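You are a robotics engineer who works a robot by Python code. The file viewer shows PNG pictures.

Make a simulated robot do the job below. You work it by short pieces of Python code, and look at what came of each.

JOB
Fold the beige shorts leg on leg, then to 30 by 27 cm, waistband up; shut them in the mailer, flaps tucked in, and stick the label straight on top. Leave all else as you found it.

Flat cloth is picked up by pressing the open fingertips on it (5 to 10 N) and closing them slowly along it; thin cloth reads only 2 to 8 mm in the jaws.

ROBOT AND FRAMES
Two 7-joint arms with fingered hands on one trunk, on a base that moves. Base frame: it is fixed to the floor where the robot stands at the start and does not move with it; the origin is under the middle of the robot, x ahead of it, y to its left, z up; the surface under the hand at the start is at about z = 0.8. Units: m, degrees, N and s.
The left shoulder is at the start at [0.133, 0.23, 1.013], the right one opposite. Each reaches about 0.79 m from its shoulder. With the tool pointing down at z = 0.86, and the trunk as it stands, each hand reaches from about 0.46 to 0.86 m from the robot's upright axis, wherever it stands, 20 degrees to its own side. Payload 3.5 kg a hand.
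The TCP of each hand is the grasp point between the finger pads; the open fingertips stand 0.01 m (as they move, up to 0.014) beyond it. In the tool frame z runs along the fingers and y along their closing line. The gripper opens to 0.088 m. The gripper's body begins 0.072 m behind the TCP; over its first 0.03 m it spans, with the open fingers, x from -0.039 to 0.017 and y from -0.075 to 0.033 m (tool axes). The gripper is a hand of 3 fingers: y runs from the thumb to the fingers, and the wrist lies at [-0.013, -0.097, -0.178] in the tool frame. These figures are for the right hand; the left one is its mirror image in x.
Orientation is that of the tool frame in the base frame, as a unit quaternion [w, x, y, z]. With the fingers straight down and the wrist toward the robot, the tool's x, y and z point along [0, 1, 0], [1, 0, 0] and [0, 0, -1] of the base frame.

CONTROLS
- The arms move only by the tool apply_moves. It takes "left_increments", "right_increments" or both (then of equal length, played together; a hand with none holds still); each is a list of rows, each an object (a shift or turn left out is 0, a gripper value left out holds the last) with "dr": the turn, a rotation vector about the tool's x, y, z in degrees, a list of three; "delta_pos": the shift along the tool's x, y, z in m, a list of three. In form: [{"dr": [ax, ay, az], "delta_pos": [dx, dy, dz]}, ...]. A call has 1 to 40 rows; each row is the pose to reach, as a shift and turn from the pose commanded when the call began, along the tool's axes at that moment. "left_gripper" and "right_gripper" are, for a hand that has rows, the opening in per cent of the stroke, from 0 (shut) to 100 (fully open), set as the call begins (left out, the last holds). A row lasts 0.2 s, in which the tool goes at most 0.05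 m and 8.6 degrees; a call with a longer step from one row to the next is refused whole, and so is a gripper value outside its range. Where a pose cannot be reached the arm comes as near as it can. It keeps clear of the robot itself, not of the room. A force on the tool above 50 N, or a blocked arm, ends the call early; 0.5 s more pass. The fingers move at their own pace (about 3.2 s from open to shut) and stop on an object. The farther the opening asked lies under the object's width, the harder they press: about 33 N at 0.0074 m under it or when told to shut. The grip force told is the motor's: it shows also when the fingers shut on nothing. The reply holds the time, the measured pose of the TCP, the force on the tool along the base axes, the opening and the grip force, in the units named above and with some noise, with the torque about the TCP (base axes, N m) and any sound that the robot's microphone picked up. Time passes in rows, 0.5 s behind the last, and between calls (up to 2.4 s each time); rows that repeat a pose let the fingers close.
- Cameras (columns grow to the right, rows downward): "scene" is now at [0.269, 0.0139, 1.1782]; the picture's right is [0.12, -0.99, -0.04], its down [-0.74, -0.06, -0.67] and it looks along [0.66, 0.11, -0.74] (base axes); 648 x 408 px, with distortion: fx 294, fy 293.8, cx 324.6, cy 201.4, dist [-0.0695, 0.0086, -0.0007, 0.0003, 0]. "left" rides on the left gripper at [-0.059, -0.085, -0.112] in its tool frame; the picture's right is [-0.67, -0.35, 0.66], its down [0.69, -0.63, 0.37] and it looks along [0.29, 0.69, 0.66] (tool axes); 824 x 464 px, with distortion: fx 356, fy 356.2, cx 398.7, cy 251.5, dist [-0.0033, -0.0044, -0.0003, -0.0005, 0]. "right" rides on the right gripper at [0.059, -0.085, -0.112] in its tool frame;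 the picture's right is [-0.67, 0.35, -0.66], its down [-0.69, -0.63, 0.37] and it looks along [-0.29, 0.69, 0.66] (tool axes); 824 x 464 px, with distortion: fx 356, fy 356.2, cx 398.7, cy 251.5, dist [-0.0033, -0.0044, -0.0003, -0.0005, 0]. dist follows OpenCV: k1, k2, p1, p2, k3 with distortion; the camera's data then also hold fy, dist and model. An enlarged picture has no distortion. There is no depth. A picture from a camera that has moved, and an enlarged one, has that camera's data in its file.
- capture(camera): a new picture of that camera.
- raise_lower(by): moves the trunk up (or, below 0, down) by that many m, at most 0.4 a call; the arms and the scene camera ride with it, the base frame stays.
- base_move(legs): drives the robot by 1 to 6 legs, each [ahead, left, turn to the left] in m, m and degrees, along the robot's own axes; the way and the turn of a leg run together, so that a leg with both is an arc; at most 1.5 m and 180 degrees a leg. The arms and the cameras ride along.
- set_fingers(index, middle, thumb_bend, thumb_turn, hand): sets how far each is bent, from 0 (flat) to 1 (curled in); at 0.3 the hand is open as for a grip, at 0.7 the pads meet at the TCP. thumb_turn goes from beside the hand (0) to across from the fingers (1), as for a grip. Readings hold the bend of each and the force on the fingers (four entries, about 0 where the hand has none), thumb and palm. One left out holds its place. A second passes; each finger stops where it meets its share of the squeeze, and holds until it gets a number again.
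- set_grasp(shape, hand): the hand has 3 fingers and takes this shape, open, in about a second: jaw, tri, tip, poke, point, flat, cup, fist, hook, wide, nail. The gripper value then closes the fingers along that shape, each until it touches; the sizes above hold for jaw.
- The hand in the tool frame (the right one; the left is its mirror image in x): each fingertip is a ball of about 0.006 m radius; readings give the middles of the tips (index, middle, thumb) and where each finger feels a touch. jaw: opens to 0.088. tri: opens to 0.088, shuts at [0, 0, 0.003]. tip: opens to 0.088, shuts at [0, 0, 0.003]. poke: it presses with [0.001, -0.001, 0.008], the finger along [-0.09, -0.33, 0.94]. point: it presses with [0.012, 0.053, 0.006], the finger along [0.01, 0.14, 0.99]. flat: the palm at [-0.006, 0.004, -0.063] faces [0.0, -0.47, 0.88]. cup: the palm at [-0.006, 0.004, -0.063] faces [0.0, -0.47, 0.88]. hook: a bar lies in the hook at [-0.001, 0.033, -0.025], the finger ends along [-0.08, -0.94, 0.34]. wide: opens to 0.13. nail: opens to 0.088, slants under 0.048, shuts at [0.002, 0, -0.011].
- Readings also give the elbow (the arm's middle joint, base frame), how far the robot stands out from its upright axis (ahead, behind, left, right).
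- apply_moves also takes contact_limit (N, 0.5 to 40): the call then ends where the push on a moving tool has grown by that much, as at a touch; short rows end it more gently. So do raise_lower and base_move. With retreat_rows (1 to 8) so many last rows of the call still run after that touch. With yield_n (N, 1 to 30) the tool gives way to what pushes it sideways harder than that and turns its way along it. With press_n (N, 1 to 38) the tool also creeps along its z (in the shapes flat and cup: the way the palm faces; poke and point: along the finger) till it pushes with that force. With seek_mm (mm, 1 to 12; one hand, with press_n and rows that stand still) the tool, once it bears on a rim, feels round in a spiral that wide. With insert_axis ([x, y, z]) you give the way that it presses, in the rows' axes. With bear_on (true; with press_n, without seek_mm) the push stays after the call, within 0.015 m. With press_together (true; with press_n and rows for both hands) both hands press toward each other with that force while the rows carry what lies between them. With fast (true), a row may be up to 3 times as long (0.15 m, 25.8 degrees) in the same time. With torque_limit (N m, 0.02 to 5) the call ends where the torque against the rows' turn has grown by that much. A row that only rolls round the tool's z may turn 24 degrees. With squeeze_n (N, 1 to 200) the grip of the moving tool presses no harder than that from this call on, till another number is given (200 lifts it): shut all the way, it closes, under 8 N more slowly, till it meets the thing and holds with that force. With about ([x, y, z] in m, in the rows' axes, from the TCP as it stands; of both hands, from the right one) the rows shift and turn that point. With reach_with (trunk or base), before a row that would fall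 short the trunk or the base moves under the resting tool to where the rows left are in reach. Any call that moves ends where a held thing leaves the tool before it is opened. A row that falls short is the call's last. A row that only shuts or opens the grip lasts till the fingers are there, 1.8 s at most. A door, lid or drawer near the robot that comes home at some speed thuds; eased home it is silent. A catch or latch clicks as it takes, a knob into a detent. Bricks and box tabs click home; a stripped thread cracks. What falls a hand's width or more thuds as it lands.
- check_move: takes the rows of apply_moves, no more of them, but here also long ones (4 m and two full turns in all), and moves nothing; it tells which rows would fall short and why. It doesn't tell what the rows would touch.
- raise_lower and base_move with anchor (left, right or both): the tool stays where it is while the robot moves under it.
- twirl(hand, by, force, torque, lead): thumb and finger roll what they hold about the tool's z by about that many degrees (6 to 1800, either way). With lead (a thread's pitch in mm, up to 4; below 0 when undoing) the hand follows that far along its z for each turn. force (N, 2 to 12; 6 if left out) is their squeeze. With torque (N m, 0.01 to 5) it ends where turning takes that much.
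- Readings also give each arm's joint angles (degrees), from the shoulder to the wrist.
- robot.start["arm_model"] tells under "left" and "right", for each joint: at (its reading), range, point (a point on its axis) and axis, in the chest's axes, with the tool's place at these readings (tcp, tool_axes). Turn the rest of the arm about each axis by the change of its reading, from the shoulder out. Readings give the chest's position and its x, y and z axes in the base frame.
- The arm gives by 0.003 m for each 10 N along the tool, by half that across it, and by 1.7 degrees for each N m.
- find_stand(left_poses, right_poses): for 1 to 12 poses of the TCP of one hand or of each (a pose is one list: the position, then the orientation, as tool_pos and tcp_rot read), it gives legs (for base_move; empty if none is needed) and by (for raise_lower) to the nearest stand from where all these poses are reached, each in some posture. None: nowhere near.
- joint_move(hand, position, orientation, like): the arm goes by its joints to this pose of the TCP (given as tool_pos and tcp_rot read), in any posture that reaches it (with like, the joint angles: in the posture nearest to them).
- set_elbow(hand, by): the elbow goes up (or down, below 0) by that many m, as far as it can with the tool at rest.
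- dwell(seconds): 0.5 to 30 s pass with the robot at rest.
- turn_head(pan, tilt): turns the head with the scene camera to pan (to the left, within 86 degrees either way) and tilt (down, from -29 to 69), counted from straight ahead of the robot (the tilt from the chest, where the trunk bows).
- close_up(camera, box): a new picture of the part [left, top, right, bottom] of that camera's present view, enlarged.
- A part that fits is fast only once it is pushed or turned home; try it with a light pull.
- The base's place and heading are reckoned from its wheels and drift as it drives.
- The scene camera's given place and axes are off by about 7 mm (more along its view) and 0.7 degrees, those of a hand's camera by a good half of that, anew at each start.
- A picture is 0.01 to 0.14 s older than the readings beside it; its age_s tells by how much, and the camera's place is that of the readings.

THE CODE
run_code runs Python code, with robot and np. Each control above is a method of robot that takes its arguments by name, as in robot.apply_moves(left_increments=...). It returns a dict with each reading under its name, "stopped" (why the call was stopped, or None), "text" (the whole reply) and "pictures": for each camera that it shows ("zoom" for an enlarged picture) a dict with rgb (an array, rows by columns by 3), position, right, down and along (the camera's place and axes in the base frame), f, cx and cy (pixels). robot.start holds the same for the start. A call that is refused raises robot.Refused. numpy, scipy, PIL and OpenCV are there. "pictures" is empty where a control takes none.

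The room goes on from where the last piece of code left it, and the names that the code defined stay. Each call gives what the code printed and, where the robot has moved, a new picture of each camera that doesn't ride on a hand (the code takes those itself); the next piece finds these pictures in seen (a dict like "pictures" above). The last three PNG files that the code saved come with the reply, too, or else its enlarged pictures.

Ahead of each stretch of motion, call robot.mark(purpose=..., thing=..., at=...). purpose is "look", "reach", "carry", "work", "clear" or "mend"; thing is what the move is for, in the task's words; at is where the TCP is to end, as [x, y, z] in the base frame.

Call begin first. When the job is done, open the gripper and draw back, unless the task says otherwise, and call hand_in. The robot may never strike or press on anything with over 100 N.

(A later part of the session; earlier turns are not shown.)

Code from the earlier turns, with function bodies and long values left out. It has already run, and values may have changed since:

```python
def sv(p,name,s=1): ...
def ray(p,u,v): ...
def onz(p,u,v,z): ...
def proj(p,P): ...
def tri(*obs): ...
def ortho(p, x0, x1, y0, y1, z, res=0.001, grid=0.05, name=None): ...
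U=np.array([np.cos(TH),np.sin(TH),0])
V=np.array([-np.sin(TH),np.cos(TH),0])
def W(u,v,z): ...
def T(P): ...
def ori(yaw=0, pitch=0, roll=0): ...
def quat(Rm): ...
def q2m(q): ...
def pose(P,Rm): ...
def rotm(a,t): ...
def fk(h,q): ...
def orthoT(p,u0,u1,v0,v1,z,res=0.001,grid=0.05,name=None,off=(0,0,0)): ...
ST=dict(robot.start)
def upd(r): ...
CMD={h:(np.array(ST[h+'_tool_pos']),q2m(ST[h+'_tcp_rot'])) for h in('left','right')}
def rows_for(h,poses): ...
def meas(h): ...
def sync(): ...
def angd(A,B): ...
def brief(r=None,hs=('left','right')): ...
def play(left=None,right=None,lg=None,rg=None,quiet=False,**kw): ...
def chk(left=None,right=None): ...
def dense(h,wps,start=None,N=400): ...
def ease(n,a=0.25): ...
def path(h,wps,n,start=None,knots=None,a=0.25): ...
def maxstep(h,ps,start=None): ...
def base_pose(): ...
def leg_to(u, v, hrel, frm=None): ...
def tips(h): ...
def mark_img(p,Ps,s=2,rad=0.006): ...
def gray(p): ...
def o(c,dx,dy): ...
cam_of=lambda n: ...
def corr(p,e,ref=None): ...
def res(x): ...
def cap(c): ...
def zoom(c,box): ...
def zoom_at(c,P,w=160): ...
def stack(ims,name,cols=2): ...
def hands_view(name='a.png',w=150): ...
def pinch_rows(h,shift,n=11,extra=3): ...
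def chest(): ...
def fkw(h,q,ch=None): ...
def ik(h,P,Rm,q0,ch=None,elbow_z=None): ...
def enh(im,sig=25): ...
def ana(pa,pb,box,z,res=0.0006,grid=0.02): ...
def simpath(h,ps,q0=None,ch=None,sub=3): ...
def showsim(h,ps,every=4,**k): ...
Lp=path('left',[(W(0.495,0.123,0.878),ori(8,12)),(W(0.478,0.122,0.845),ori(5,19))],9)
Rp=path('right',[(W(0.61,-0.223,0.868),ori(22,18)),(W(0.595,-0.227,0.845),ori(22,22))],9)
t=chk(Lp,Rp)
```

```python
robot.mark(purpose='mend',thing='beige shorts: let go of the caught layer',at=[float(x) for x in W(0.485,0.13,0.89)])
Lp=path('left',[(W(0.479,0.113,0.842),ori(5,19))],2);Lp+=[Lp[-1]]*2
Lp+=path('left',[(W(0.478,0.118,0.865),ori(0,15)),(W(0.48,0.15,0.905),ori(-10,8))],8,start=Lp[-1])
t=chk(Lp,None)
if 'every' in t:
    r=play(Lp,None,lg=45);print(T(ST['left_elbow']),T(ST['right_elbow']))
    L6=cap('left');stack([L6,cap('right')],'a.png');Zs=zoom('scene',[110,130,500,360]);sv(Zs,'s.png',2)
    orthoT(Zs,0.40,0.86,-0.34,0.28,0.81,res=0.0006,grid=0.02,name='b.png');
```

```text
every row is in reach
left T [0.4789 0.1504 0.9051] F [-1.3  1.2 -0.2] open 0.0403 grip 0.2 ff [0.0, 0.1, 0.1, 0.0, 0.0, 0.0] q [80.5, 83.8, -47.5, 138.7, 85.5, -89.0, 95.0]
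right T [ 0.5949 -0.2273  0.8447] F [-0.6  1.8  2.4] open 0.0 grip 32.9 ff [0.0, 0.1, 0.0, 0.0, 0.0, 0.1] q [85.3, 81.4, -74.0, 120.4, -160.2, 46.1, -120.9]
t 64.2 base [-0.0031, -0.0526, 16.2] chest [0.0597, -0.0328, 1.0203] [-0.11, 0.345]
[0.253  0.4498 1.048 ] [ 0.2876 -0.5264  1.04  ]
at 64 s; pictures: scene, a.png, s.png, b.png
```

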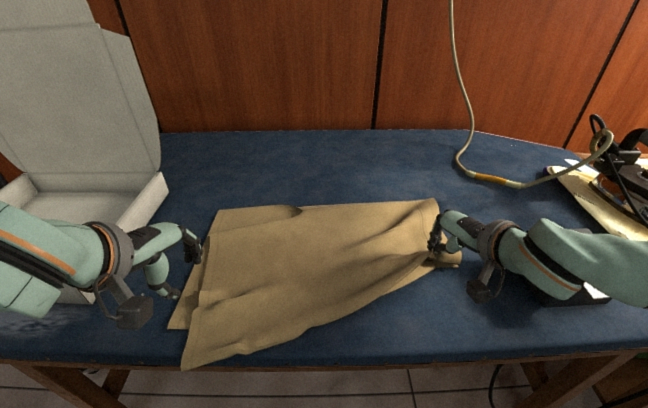

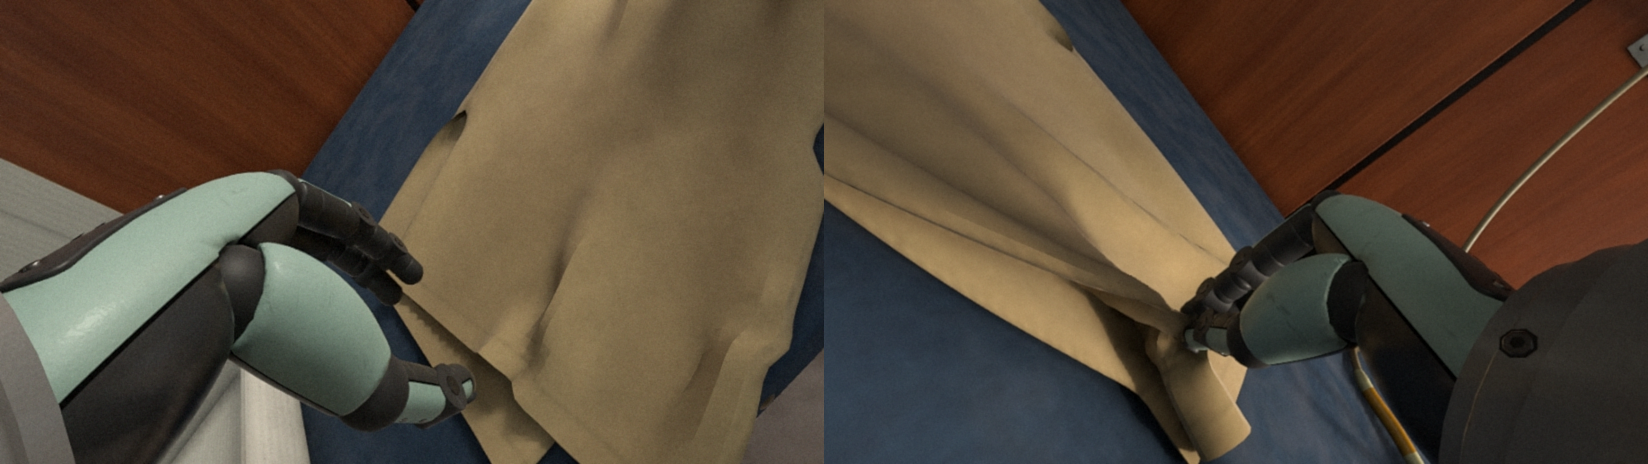

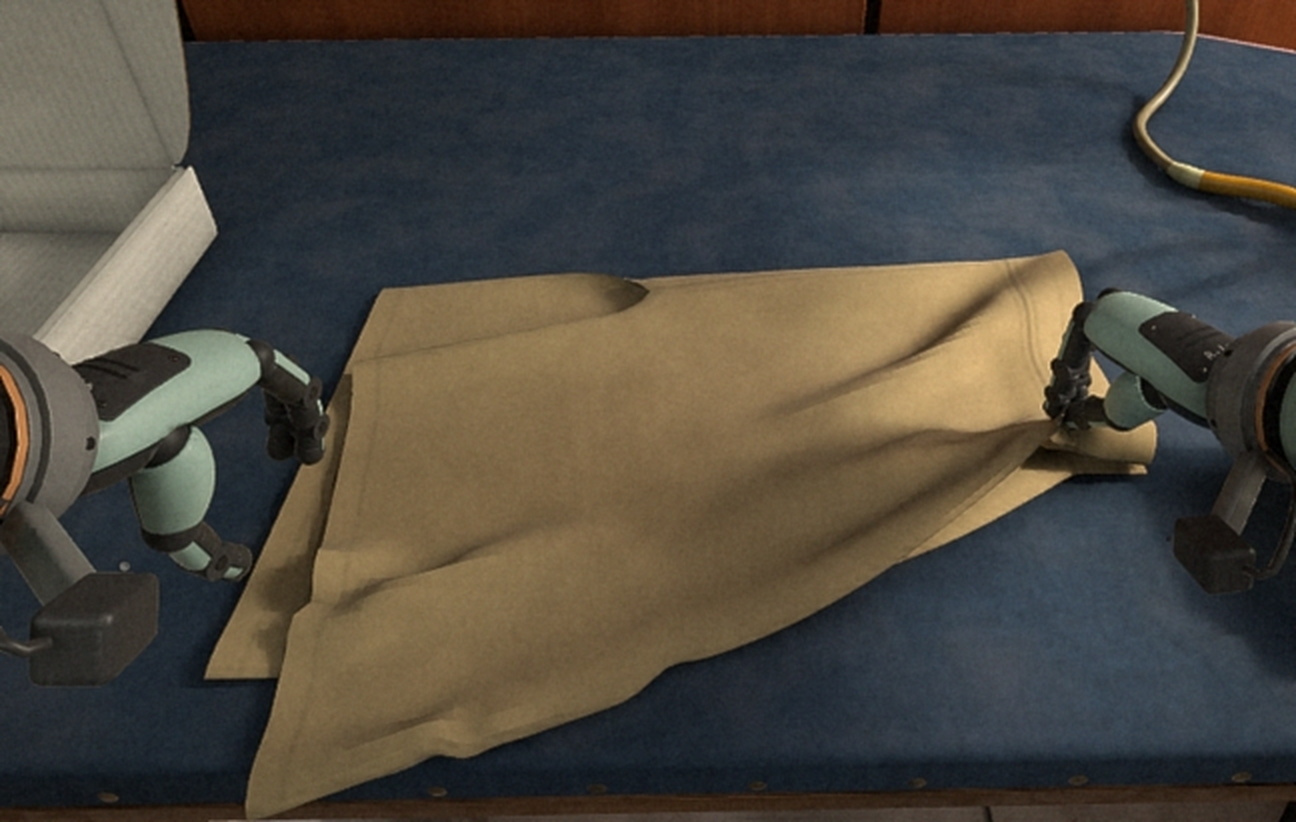

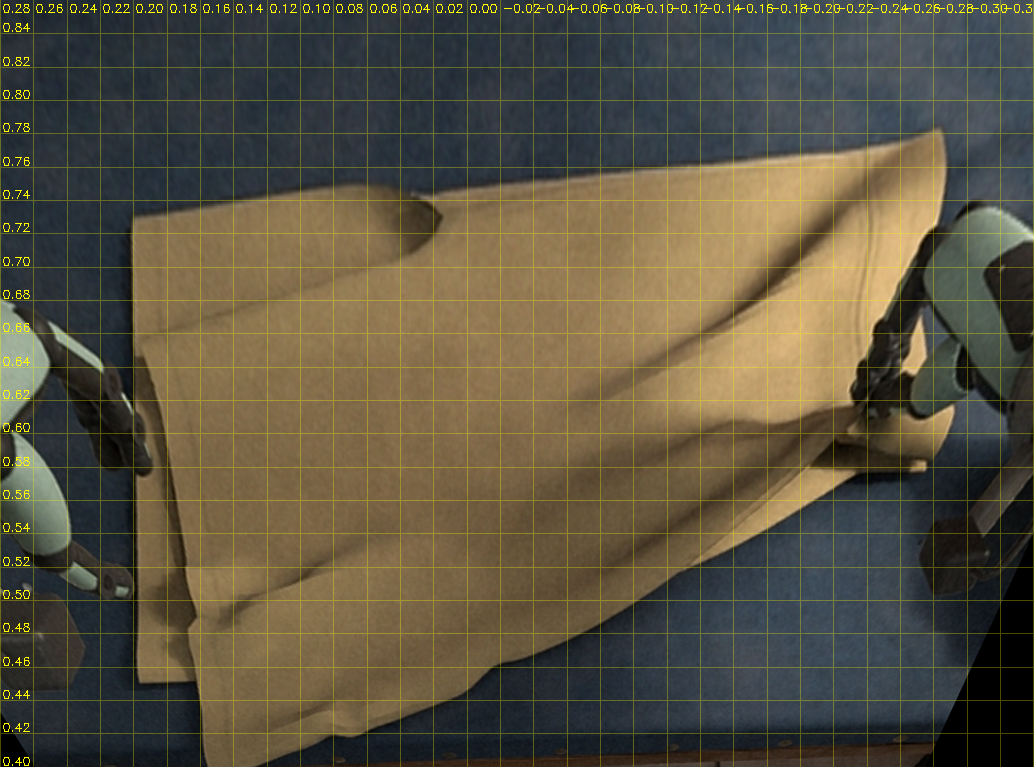

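```python
robot.mark(purpose='mend',thing='beige shorts: upper leg corner',at=[float(x) for x in W(0.405,0.135,0.807)])
r=upd(robot.raise_lower(by=0.08,anchor='right'));sync();brief(r);print(T(ST['left_elbow']),T(ST['right_elbow']),ST['chest axes'])
Lp=path('left',[(W(0.41,0.145,0.90),ori(5,22)),(W(0.385,0.135,0.84),ori(10,32))],10)
Lq=path('left',[(W(0.385,0.135,0.805),ori(10,35)),(W(0.405,0.137,0.807),ori(10,35))],6,start=Lp[-1])
Lr=path('left',[(W(0.45,0.15,0.92),ori(5,30)),(W(0.6,0.17,1.04),ori(0,28)),(W(0.76,0.18,1.09),ori(0,30))],20,start=Lq[-1])
chk(Lp+Lq+Lr,None);showsim('left',Lp+Lq+Lr)
Rr=path('right',[(W(0.66,-0.225,0.93),ori(22,20)),(W(0.76,-0.225,0.975),ori(22,20))],20);chk(None,Rr)
Zs=zoom('scene',[130,190,480,408]);sv(Zs,'s.png',2);L7=cap('left')
stack([ana(Zs,L6,(0.36,0.54,0.04,0.22),z,res=0.0004) for z in (0.79,0.80,0.81)],'a.png',3)
```

```text
left T [0.4798 0.1506 0.9837] F [-0.5  1.2 -0.3] open 0.0403 grip 0.1 ff [0.0, 0.0, 0.0, 0.1, 0.0, 0.0] q [72.5, 76.8, -49.7, 131.0, 80.6, -86.6, 89.6]
right T [ 0.5955 -0.2279  0.8442] F [0.2 1.6 0.7] open 0.0 grip 32.6 ff [0.1, 0.1, 0.0, 0.1, 0.0, 0.1] q [49.4, 59.3, -46.7, 104.6, -163.6, 46.3, -145.0]
t 66.2 base [-0.003, -0.0526, 16.2] chest [0.0248, -0.0429, 1.1088] [-0.19, 0.265]
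[0.233  0.4407 1.121 ] [ 0.2489 -0.5005  0.994 ] [[0.9427, 0.2738, -0.1906], [-0.2789, 0.9603, -0.0001], [0.1831, 0.0532, 0.9817]]
left hand would fall short: row 5, 6, 7, 8, 9, 10, 11, 12, 13, 14, 15, 16 (row 5: joint 4 at its end (1 is at the shoulder); short by 0.019 m and 3.0 degrees; another posture of the arm reaches the last pose; with reach_with the robot looks for a place from which the rows are in reach)
l 3 [  49.   65.  -37.  144.   63. -109.  107.] elbow [0.217 0.433 1.018] wrist [0.293 0.163 1.082] err 0.000
l 7 [-10. -21. -14. 144.  -3. -69.  13.] elbow [-0.023  0.076  0.831] wrist [0.223 0.126 0.97 ] err 0.002
l 11 [-20. -16. -17. 137. -15. -46.  17.] elbow [-0.07   0.095  0.839] wrist [0.207 0.116 0.912] err 0.000
l 15 [-16. -16. -14. 133. -15. -43.  18.] elbow [-0.055  0.099  0.831] wrist [0.224 0.118 0.897] err 0.000
l 19 [ -4. -18. -10. 140.  -2. -66.  14.] elbow [-0.001  0.096  0.819] wrist [0.245 0.132 0.964] err 0.000
l 23 [  31.  -22.   11.  138.   15. -101.   13.] elbow [0.157 0.07  0.846] wrist [0.314 0.159 1.07 ] err 0.000
l 27 [  59.  -12.   26.  116.   22. -108.   17.] elbow [0.274 0.099 0.913] wrist [0.42  0.181 1.146] err 0.000
l 31 [ 73.   2.  27.  85.  19. -91.  17.] elbow [0.333 0.147 0.98 ] wrist [0.529 0.19  1.185] err 0.000
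l 35 [ 81.   9.  25.  64.  17. -76.  15.] elbow [0.355 0.169 1.028] wrist [0.587 0.193 1.196] err 0.000
right hand would fall short: row 20 (row 20: joint 7 at its end (1 is at the shoulder); short by 0.004 m and 0.0 degrees; another posture of the arm reaches the last pose; with reach_with the robot looks for a place from which the rows are in reach)
at 66 s; pictures: scene, s.png, a.png
```

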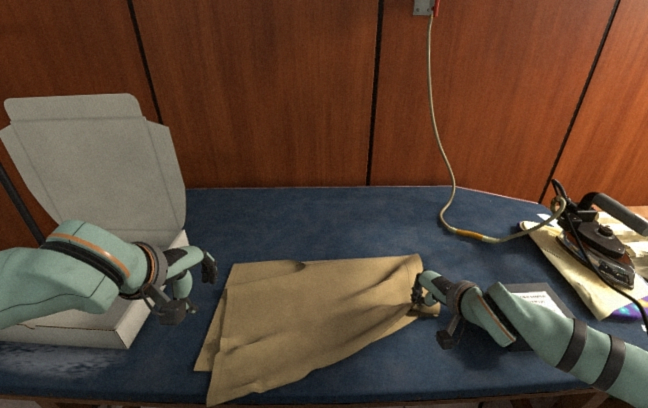

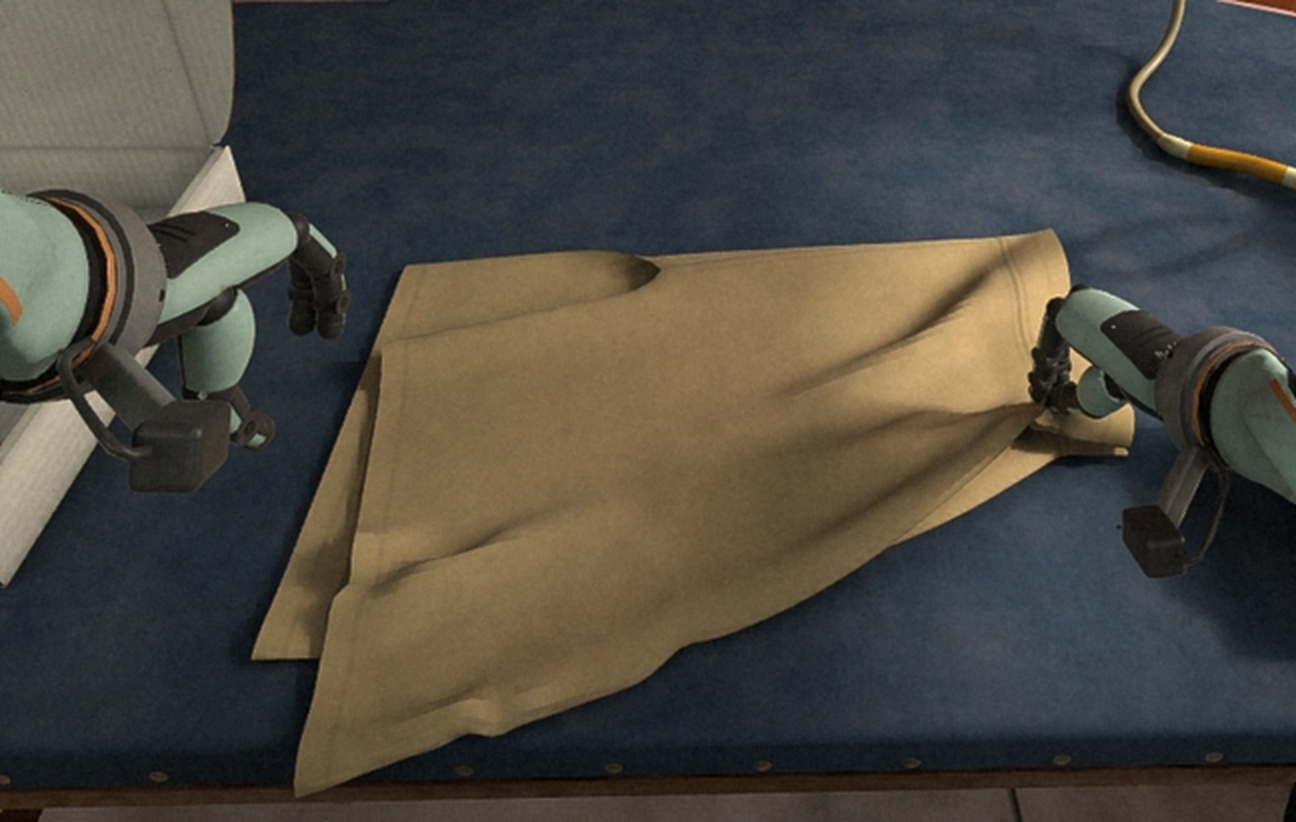

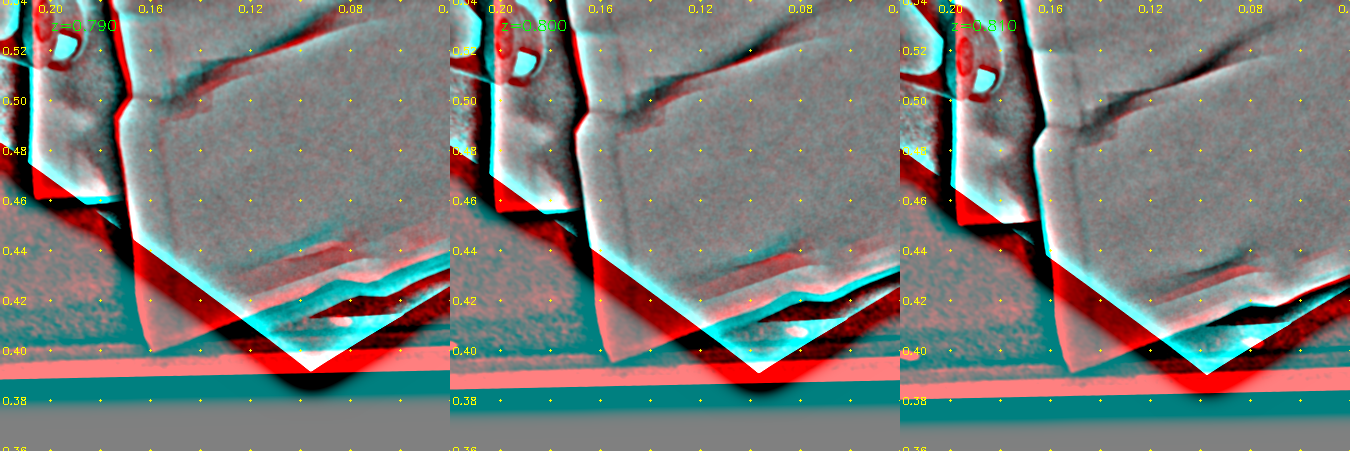

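```python
Lp=path('left',[(W(0.445,0.15,0.90),ori(-25,18)),(W(0.402,0.136,0.84),ori(-30,32)),(W(0.400,0.135,0.813),ori(-30,35))],14)
Lq=path('left',[(W(0.419,0.124,0.815),ori(-30,35))],4,start=Lp[-1])
Lr=path('left',[(W(0.47,0.14,0.92),ori(-36,30)),(W(0.6,0.155,1.04),ori(-40,25)),(W(0.76,0.16,1.085),ori(-40,25))],20,start=Lq[-1])
chk(Lp+Lq+Lr,None);showsim('left',Lp+Lq+Lr,3)
Rr=path('right',[(W(0.66,-0.22,0.93),ori(20,20)),(W(0.76,-0.22,0.975),ori(15,22))],20);chk(None,Rr);showsim('right',Rr);
```

```text
every row is in reach
l 2 [ 65.  78. -49. 133.  71. -77.  84.] elbow [0.216 0.45  1.104] wrist [0.349 0.195 1.114] err 0.000
l 5 [ 50.  81. -48. 137.  51. -59.  77.] elbow [0.181 0.466 1.08 ] wrist [0.324 0.218 1.054] err 0.000
l 8 [ 32.  79. -44. 140.  22. -47.  80.] elbow [0.139 0.475 1.041] wrist [0.281 0.23  0.99 ] err 0.000
l 11 [ 15.  70. -40. 136.  -6. -36.  82.] elbow [0.092 0.467 0.983] wrist [0.252 0.236 0.923] err 0.000
l 14 [ 12.  66. -39. 133. -12. -33.  82.] elbow [0.083 0.459 0.964] wrist [0.253 0.235 0.904] err 0.000
l 17 [ 17.  65. -42. 131.  -9. -34.  80.] elbow [0.102 0.453 0.959] wrist [0.268 0.226 0.905] err 0.000
l 20 [ 24.  72. -43. 133.   1. -35.  80.] elbow [0.124 0.466 0.997] wrist [0.285 0.234 0.942] err 0.000
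l 23 [ 47.  84. -51. 131.  25. -28.  73.] elbow [0.164 0.473 1.086] wrist [0.335 0.251 1.022] err 0.000
l 26 [ 79.  87. -73. 120.  60. -20.  47.] elbow [0.197 0.457 1.155] wrist [0.4   0.262 1.098] err 0.000
l 29 [ 95.  80. -80. 100. 109. -26.   5.] elbow [0.239 0.427 1.18 ] wrist [0.478 0.269 1.157] err 0.000
l 32 [ 95.  66. -72.  74. 127. -40. -11.] elbow [0.292 0.382 1.164] wrist [0.557 0.273 1.189] err 0.000
l 35 [ 98.  48. -65.  39. 137. -55. -26.] elbow [0.344 0.301 1.156] wrist [0.626 0.274 1.204] err 0.000
l 37 [103.  36. -61.  13. 142. -65. -36.] elbow [0.362 0.236 1.163] wrist [0.643 0.274 1.205] err 0.000
every row is in reach
r 3 [  54.   59.  -48.  102. -160.   49. -147.] elbow [ 0.264 -0.495  1.007] wrist [ 0.469 -0.294  1.   ] err 0.000
r 7 [  64.   58.  -49.   96. -152.   52. -153.] elbow [ 0.291 -0.48   1.034] wrist [ 0.503 -0.286  1.046] err 0.000
r 11 [  71.   55.  -50.   86. -146.   53. -158.] elbow [ 0.315 -0.456  1.052] wrist [ 0.541 -0.281  1.077] err 0.000
r 15 [  78.   48.  -51.   71. -142.   51. -164.] elbow [ 0.341 -0.42   1.065] wrist [ 0.587 -0.275  1.098] err 0.000
r 19 [  81.   44.  -51.   60. -139.   49. -169.] elbow [ 0.353 -0.394  1.072] wrist [ 0.612 -0.273  1.104] err 0.000
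at 66 s; pictures: scene
```

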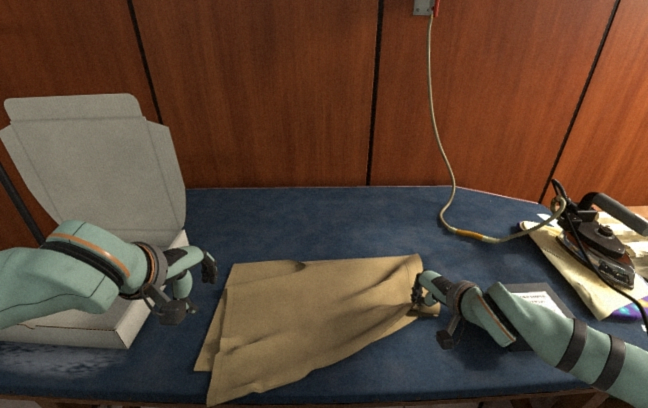

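```python
r=play(Lp,None,lg=57);print(T(ST['left_elbow']),[T(x) for x in tips('left')])
L8=cap('left');stack([zoom('left',[290,150,640,440]),zoom_at('scene',meas('left')[0],120)],'a.png')
stack([ana(L8,Zs,(0.35,0.49,0.06,0.2),z,res=0.0003) for z in (0.795,0.803,0.811)],'b.png',3)
```

```text
left T [0.3987 0.1346 0.814 ] F [-1.8  0.8 -1.2] open 0.0484 grip 0.1 ff [0.1, 0.1, 0.1, 0.1, 0.0, 0.1] q [10.5, 66.6, -38.0, 134.0, -11.1, -32.8, 80.2]
right T [ 0.5954 -0.2276  0.8448] F [0.4 1.6 1.4] open 0.0 grip 32.8 ff [0.0, 0.0, 0.1, 0.0, 0.0, 0.0] q [49.5, 59.3, -46.8, 104.4, -163.5, 46.2, -145.0]
t 69.3 base [-0.0031, -0.0526, 16.2] chest [0.0236, -0.0431, 1.1089] [-0.19, 0.265]
[0.0759 0.4611 0.965 ] [array([0.4198, 0.1161, 0.8293]), array([0.4271, 0.1291, 0.8298]), array([0.3772, 0.1472, 0.793 ])]
at 69 s; pictures: scene, a.png, b.png
```

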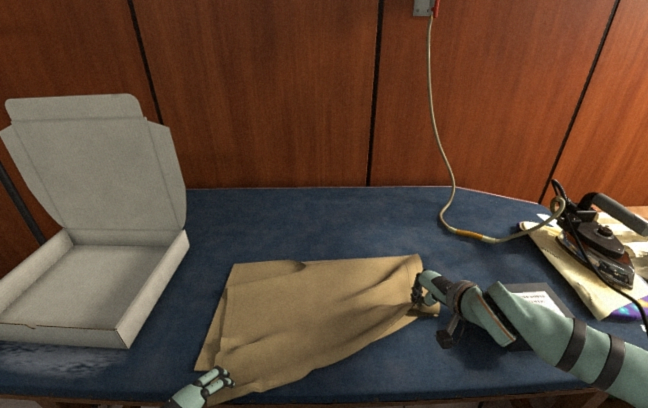

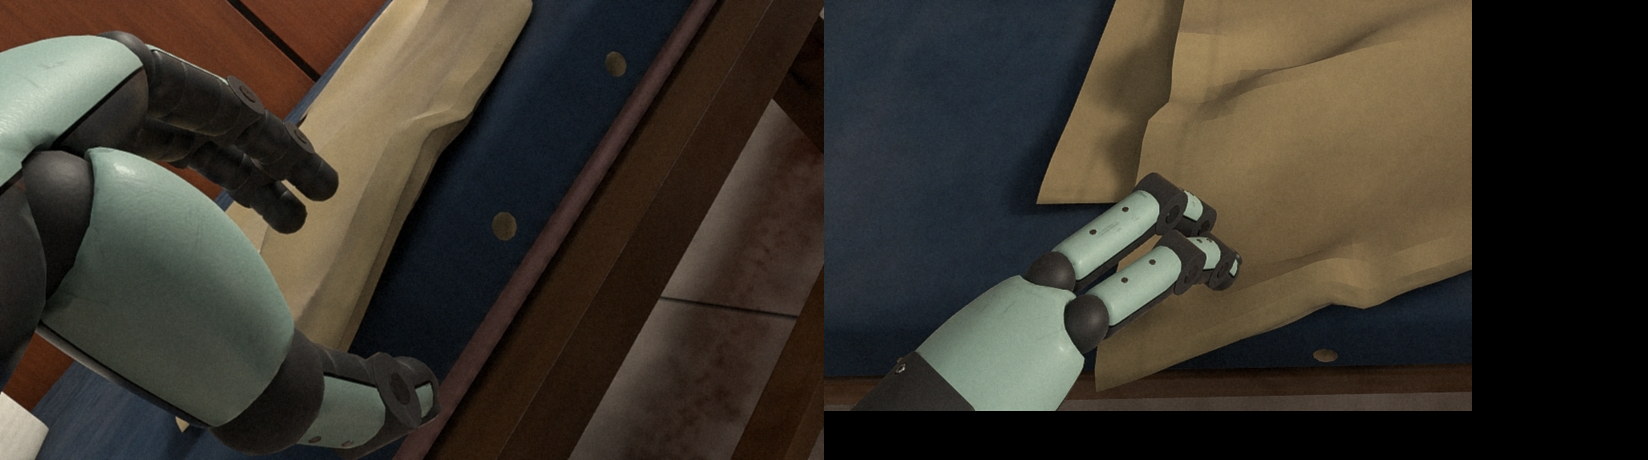

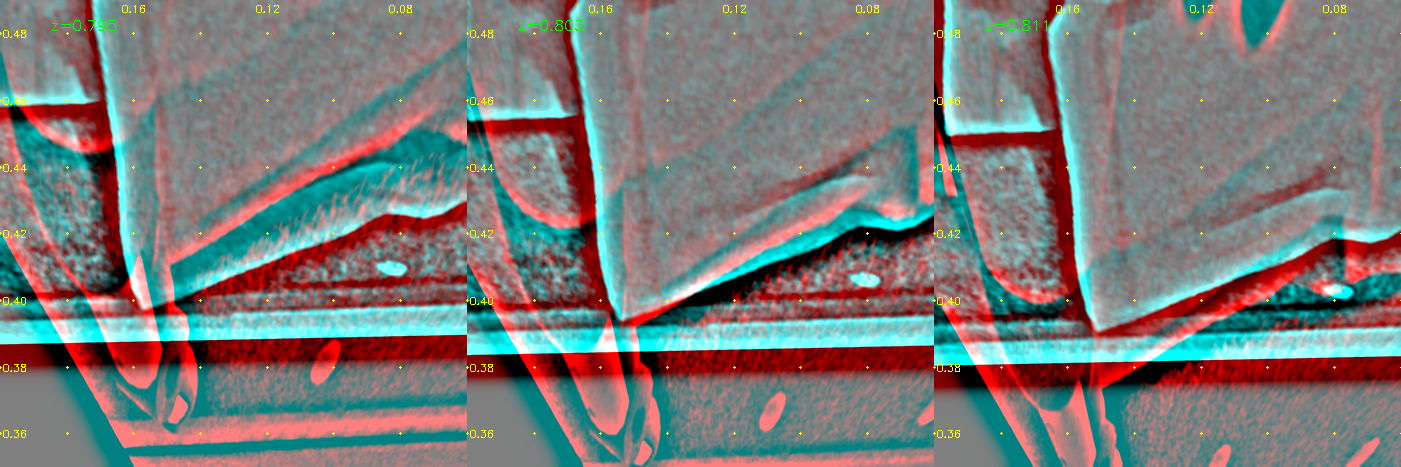

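```python
r=play(path('left',[(W(0.420,0.123,0.815),ori(-30,35))],4),None,quiet=True);brief(r,('left',))
r=play([CMD['left']]*9,None,lg=0);print(ST['left_fingertips'])
stack([zoom('left',[290,150,640,440]),zoom_at('scene',meas('left')[0],120)],'a.png')
```

```text
left T [0.4186 0.122  0.8159] F [-2.3  1.3  1.8] open 0.0484 grip 0.1 ff [0.0, 0.0, 0.0, 0.1, 0.0, 0.0] q [16.8, 64.5, -41.8, 131.3, -7.9, -34.9, 79.6]
t 70.5 base [-0.003, -0.0526, 16.2] chest [0.0227, -0.0435, 1.1112] [-0.19, 0.265]
left T [0.4188 0.1223 0.8165] F [-1.7  1.5  1. ] open 0.0 grip 33.0 ff [0.1, 0.0, 0.0, 0.0, 0.1, 0.0] q [16.9, 64.7, -41.7, 131.4, -7.7, -35.0, 79.6]
right T [ 0.5953 -0.2277  0.8448] F [0.6 0.6 2.5] open 0.0 grip 33.2 ff [0.0, 0.0, 0.0, 0.0, 0.1, 0.0] q [49.3, 59.0, -46.9, 104.1, -163.6, 45.9, -145.0]
t 74.8 base [-0.0031, -0.0526, 16.2] chest [0.023, -0.0434, 1.1109] [-0.19, 0.265]
[[-0.0047, 0.0014, 0.0025], [0.0096, -0.0008, 0.0038], [-0.0022, -0.008, 0.003]]
at 75 s; pictures: scene, a.png
```

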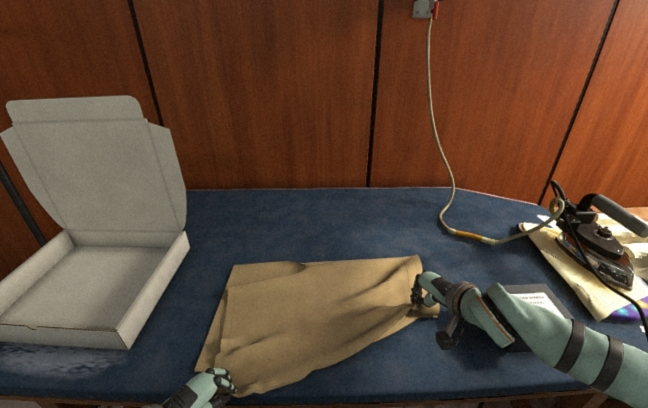

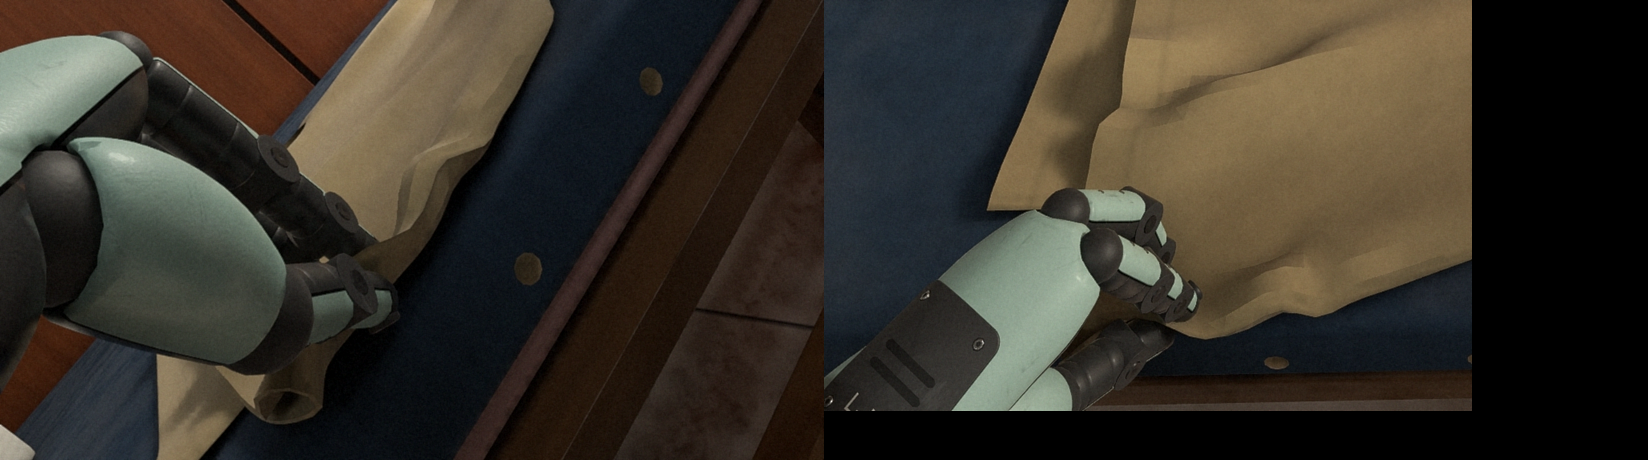

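```python
robot.mark(purpose='mend',thing='beige shorts: leg on leg',at=[float(x) for x in W(0.47,0.163,0.825)])
kn=[0,1,2.3,3.5]
Lp=path('left',[(W(0.475,0.138,0.925),ori(-34,30)),(W(0.6,0.153,1.035),ori(-36,27)),(W(0.752,0.157,1.085),ori(-36,27))],20,knots=kn)
Rp=path('right',[(W(0.62,-0.222,0.89),ori(20,20)),(W(0.675,-0.22,0.945),ori(18,20)),(W(0.76,-0.219,0.972),ori(15,22))],20,knots=kn)
print([round(float(np.linalg.norm(a[0]-b[0])),3) for a,b in zip(Lp,Rp)],maxstep('left',Lp))
t=chk(Lp,Rp)
if 'every' in t:
    r=play(Lp,Rp);print(T(ST['left_elbow']),T(ST['right_elbow']))
    stack([cap('left'),cap('right')],'a.png');Zs=zoom('scene',[130,90,500,400]);sv(Zs,'s.png',2)
    orthoT(Zs,0.40,0.86,-0.34,0.28,0.805,res=0.0006,grid=0.02,name='b.png');
```

```text
[0.393, 0.392, 0.392, 0.391, 0.39, 0.39, 0.39, 0.39, 0.39, 0.39, 0.391, 0.391, 0.391, 0.391, 0.392, 0.392, 0.392, 0.393, 0.393, 0.393] (np.float64(0.0297), np.float64(1.42))
every row is in reach
left T [0.7524 0.1576 1.0839] F [-1.  -0.2 -0.8] open 0.0 grip 33.4 ff [0.0, 0.0, 0.1, 0.0, 0.0, 0.0] q [95.3, 48.6, -60.7, 44.7, 126.1, -49.2, -18.9]
right T [ 0.7587 -0.2199  0.9733] F [-0.2  1.2  0.9] open 0.0 grip 32.9 ff [0.0, 0.0, 0.1, 0.0, 0.0, 0.0] q [86.0, 48.4, -64.8, 63.2, -132.9, 41.7, -158.5]
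t 80.1 base [-0.003, -0.0526, 16.2] chest [0.025, -0.0429, 1.1118] [-0.19, 0.265]
[0.34   0.3106 1.15  ] [ 0.35   -0.4054  1.102 ]
at 81 s; pictures: scene, a.png, s.png, b.png
```

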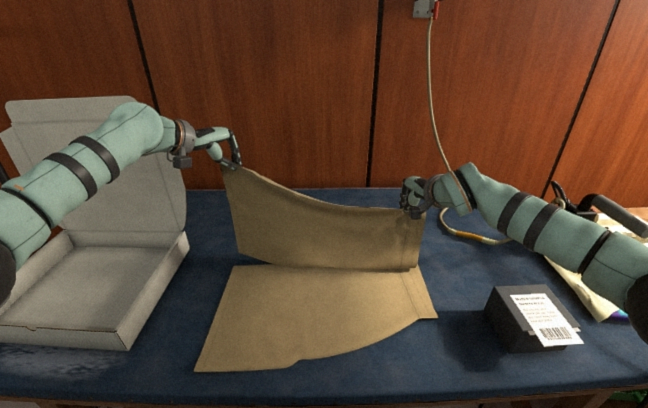

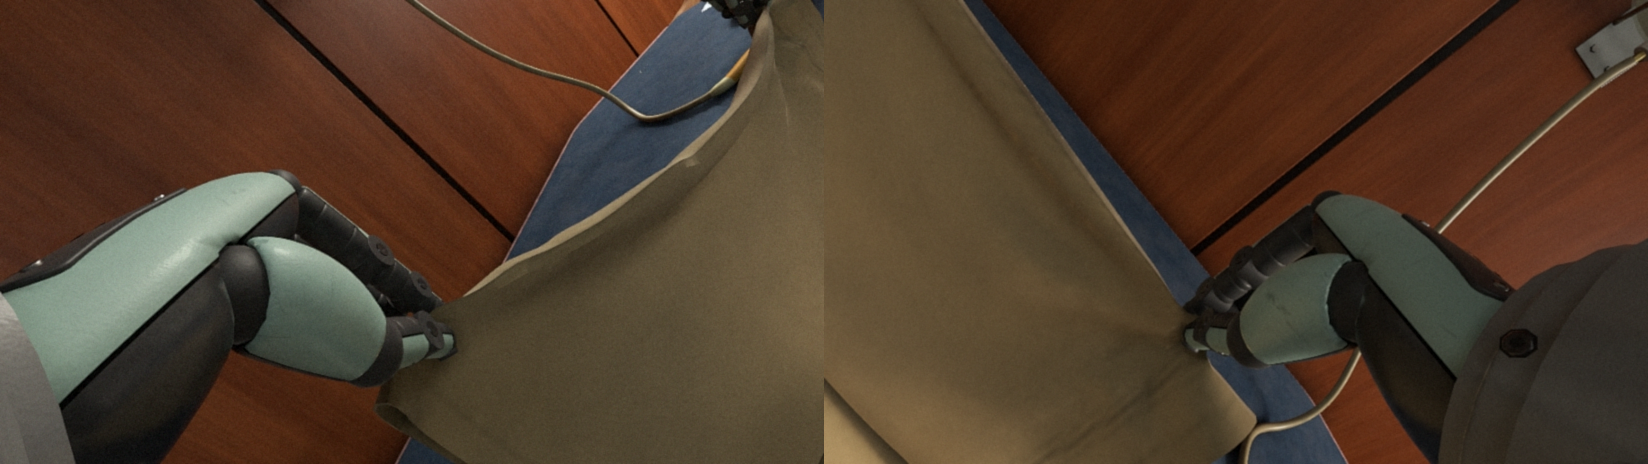

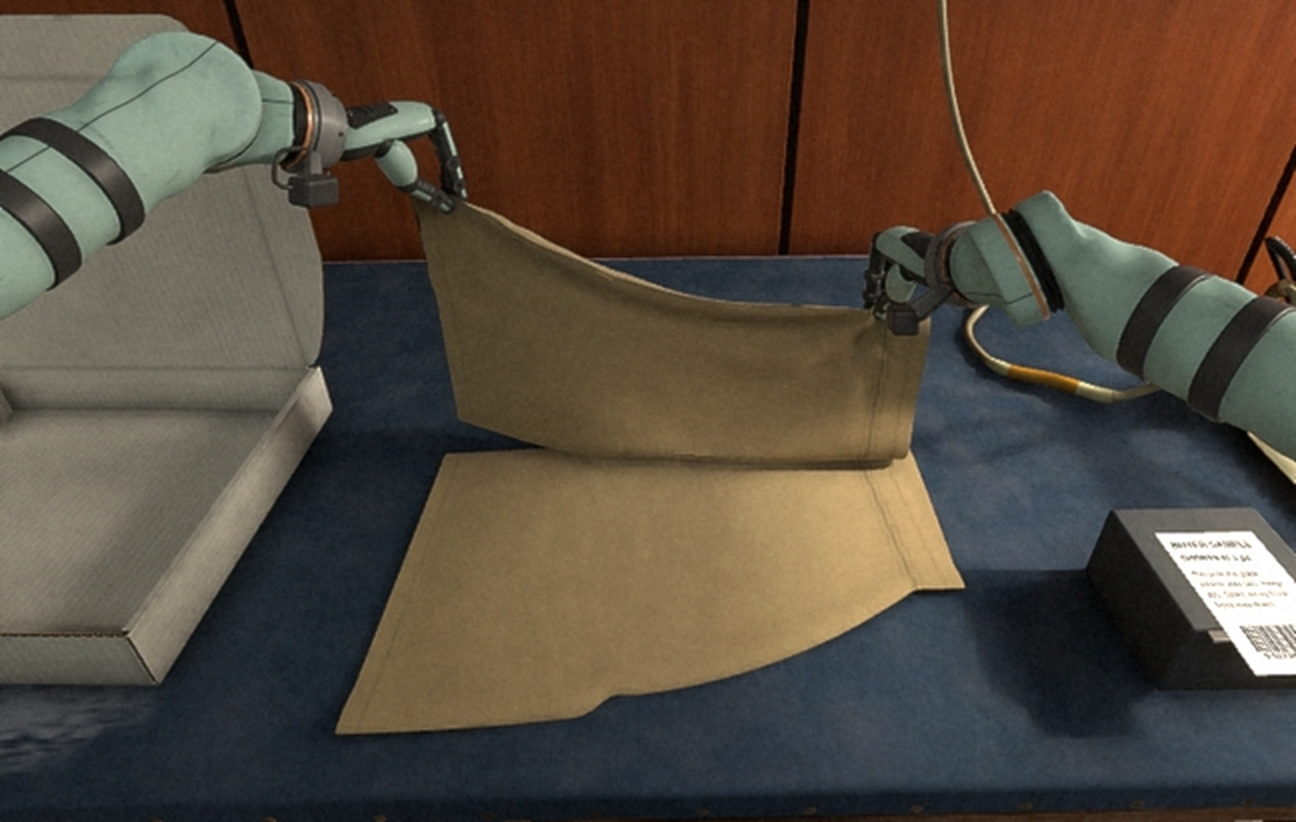

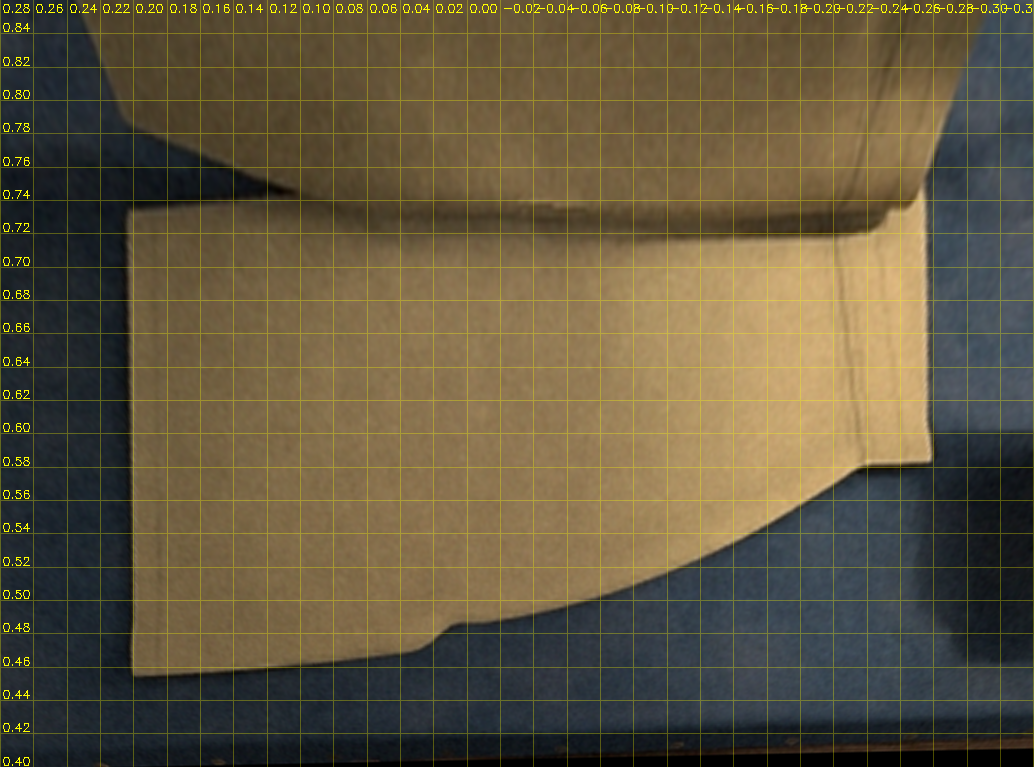

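```python
L9=cap('left');S11=cap('scene')
za=zoom('scene',[215,150,435,280]);zb=zoom('left',[420,0,824,330]);sv(za,'a.png',2);sv(zb,'b.png',1.5)
for u_,v_ in ((560,250),(630,205),(692,158),(735,100),(752,50)):
    o_,r_=ray(L9,u_,v_);print([ (T(o_+r_*d).round(3).tolist(),proj(za,o_+r_*d)[0].round(0)*2) for d in (0.16,0.2,0.24,0.28,0.32,0.36,0.42)])
```

```text
[([0.73, 0.103, 1.059], array([268., 196.])), ([0.757, 0.083, 1.038], array([342., 216.])), ([0.783, 0.063, 1.016], array([410., 236.])), ([0.81, 0.043, 0.994], array([470., 252.])), ([0.837, 0.022, 0.972], array([524., 268.])), ([0.863, 0.002, 0.95], array([576., 282.])), ([0.903, -0.028, 0.917], array([644., 300.]))]
[([0.709, 0.083, 1.058], array([314., 228.])), ([0.73, 0.057, 1.036], array([400., 254.])), ([0.752, 0.032, 1.013], array([478., 280.])), ([0.773, 0.007, 0.991], array([550., 302.])), ([0.795, -0.019, 0.969], array([614., 322.])), ([0.816, -0.044, 0.947], array([674., 342.])), ([0.848, -0.082, 0.913], array([756., 368.]))]
[([0.691, 0.068, 1.06], array([346., 246.])), ([0.708, 0.039, 1.039], array([442., 276.])), ([0.725, 0.01, 1.017], array([528., 306.])), ([0.742, -0.019, 0.995], array([610., 334.])), ([0.759, -0.048, 0.974], array([684., 358.])), ([0.776, -0.077, 0.952], array([754., 382.])), ([0.801, -0.121, 0.92], array([848., 414.]))]
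[([0.678, 0.056, 1.069], array([374., 242.])), ([0.692, 0.024, 1.049], array([478., 274.])), ([0.706, -0.008, 1.03], array([574., 304.])), ([0.72, -0.04, 1.01], array([664., 330.])), ([0.733, -0.072, 0.991], array([746., 356.])), ([0.747, -0.104, 0.971], array([826., 382.])), ([0.768, -0.152, 0.942], array([934., 416.]))]
[([0.672, 0.048, 1.078], array([392., 224.])), ([0.684, 0.014, 1.061], array([502., 254.])), ([0.696, -0.02, 1.044], array([604., 282.])), ([0.708, -0.054, 1.027], array([700., 308.])), ([0.721, -0.088, 1.01], array([792., 332.])), ([0.733, -0.122, 0.992], array([876., 354.])), ([0.751, -0.173, 0.967], array([996., 386.]))]
at 81 s; pictures: a.png, b.png
```

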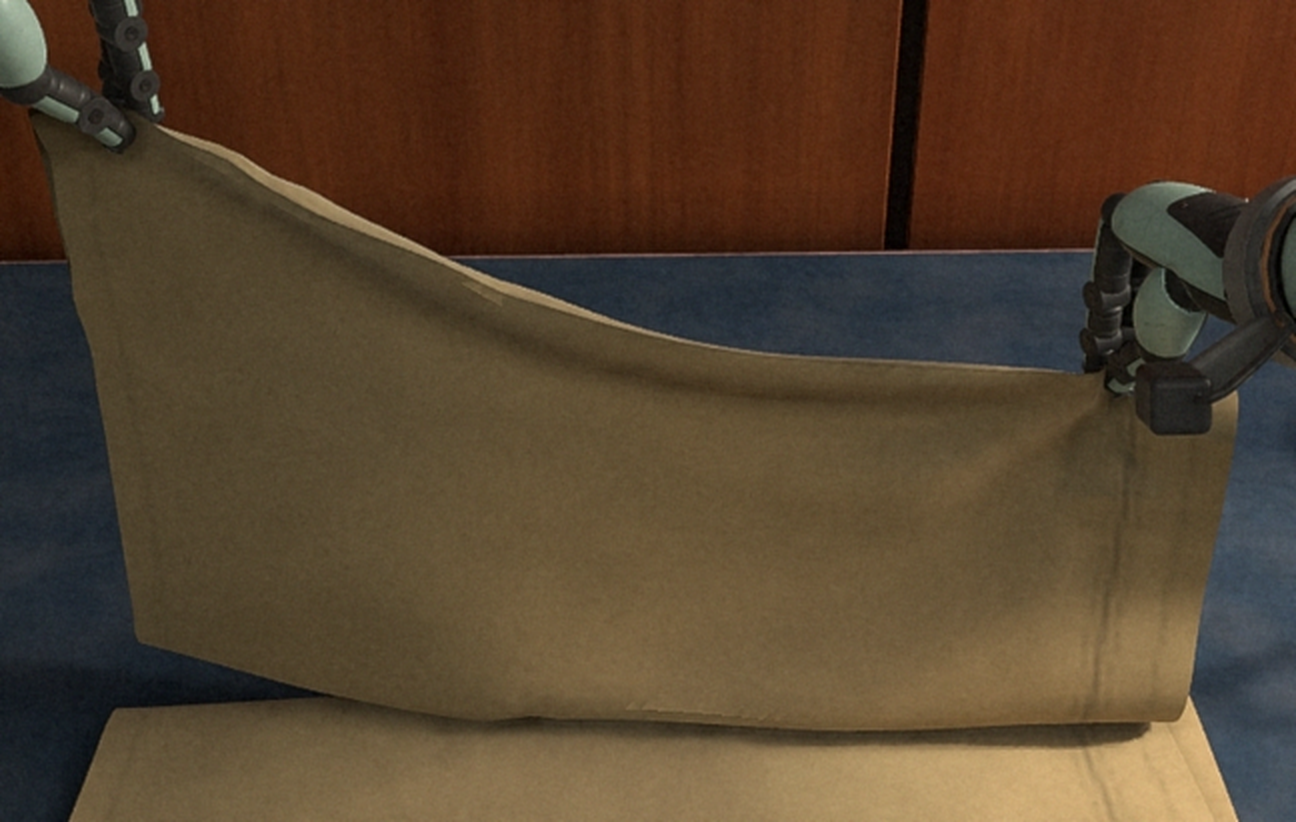

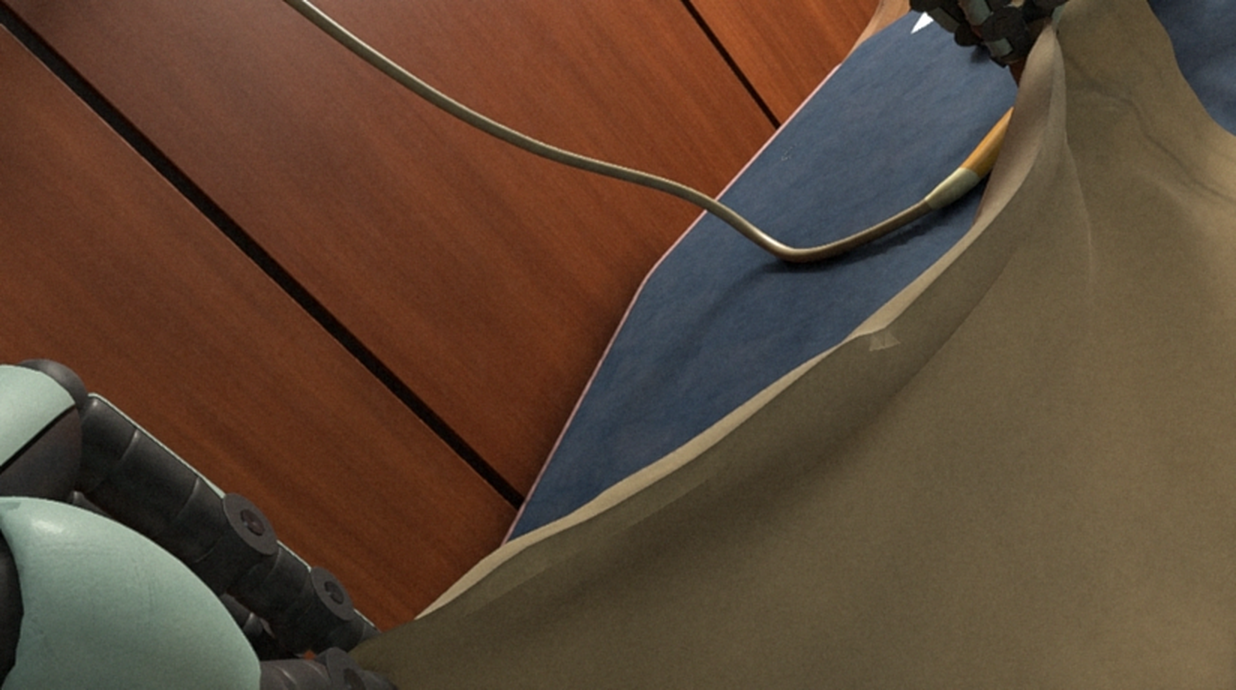

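```python
def onu(p,u_,v_,uu):
    o_,r_=ray(p,u_,v_);return o_+r_*(uu-o_@U)/(r_@U)
def onv(p,u_,v_,vv):
    o_,r_=ray(p,u_,v_);return o_+r_*(vv-o_@V)/(r_@V)
for n,(a,b) in dict(top=(35,112),hem_mid=(75,300),hem_bot=(135,638),waist_top=(1238,402),waist_bot=(1187,715),junc_bot=(1090,715),junc_top=(1135,420)).items():
    print(n,[T(onu(za,a/2,b/2,uu)).round(3) for uu in (0.72,0.74,0.76)])
print([T(onz(Zs,a/2,b/2,0.806)).round(3) for a,b in ((337,734),(446,455),(963,587),(915,591))])
```

```text
top [array([0.72 , 0.179, 1.096]), array([0.74 , 0.187, 1.087]), array([0.76 , 0.195, 1.079])]
hem_mid [array([0.72 , 0.178, 1.021]), array([0.74 , 0.186, 1.009]), array([0.76 , 0.194, 0.998])]
hem_bot [array([0.72 , 0.181, 0.857]), array([0.74 , 0.189, 0.839]), array([0.76 , 0.198, 0.822])]
waist_top [array([ 0.72 , -0.257,  0.981]), array([ 0.74 , -0.265,  0.968]), array([ 0.76 , -0.273,  0.955])]
waist_bot [array([ 0.72 , -0.264,  0.822]), array([ 0.74 , -0.272,  0.803]), array([ 0.76 , -0.28 ,  0.784])]
junc_bot [array([ 0.72 , -0.223,  0.821]), array([ 0.74 , -0.229,  0.802]), array([ 0.76 , -0.236,  0.783])]
junc_top [array([ 0.72 , -0.22 ,  0.972]), array([ 0.74 , -0.226,  0.959]), array([ 0.76 , -0.233,  0.946])]
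[array([0.453, 0.197, 0.806]), array([0.729, 0.201, 0.806]), array([ 0.582, -0.277,  0.806]), array([ 0.578, -0.236,  0.806])]
at 81 s; pictures: none, as the robot has not moved
```

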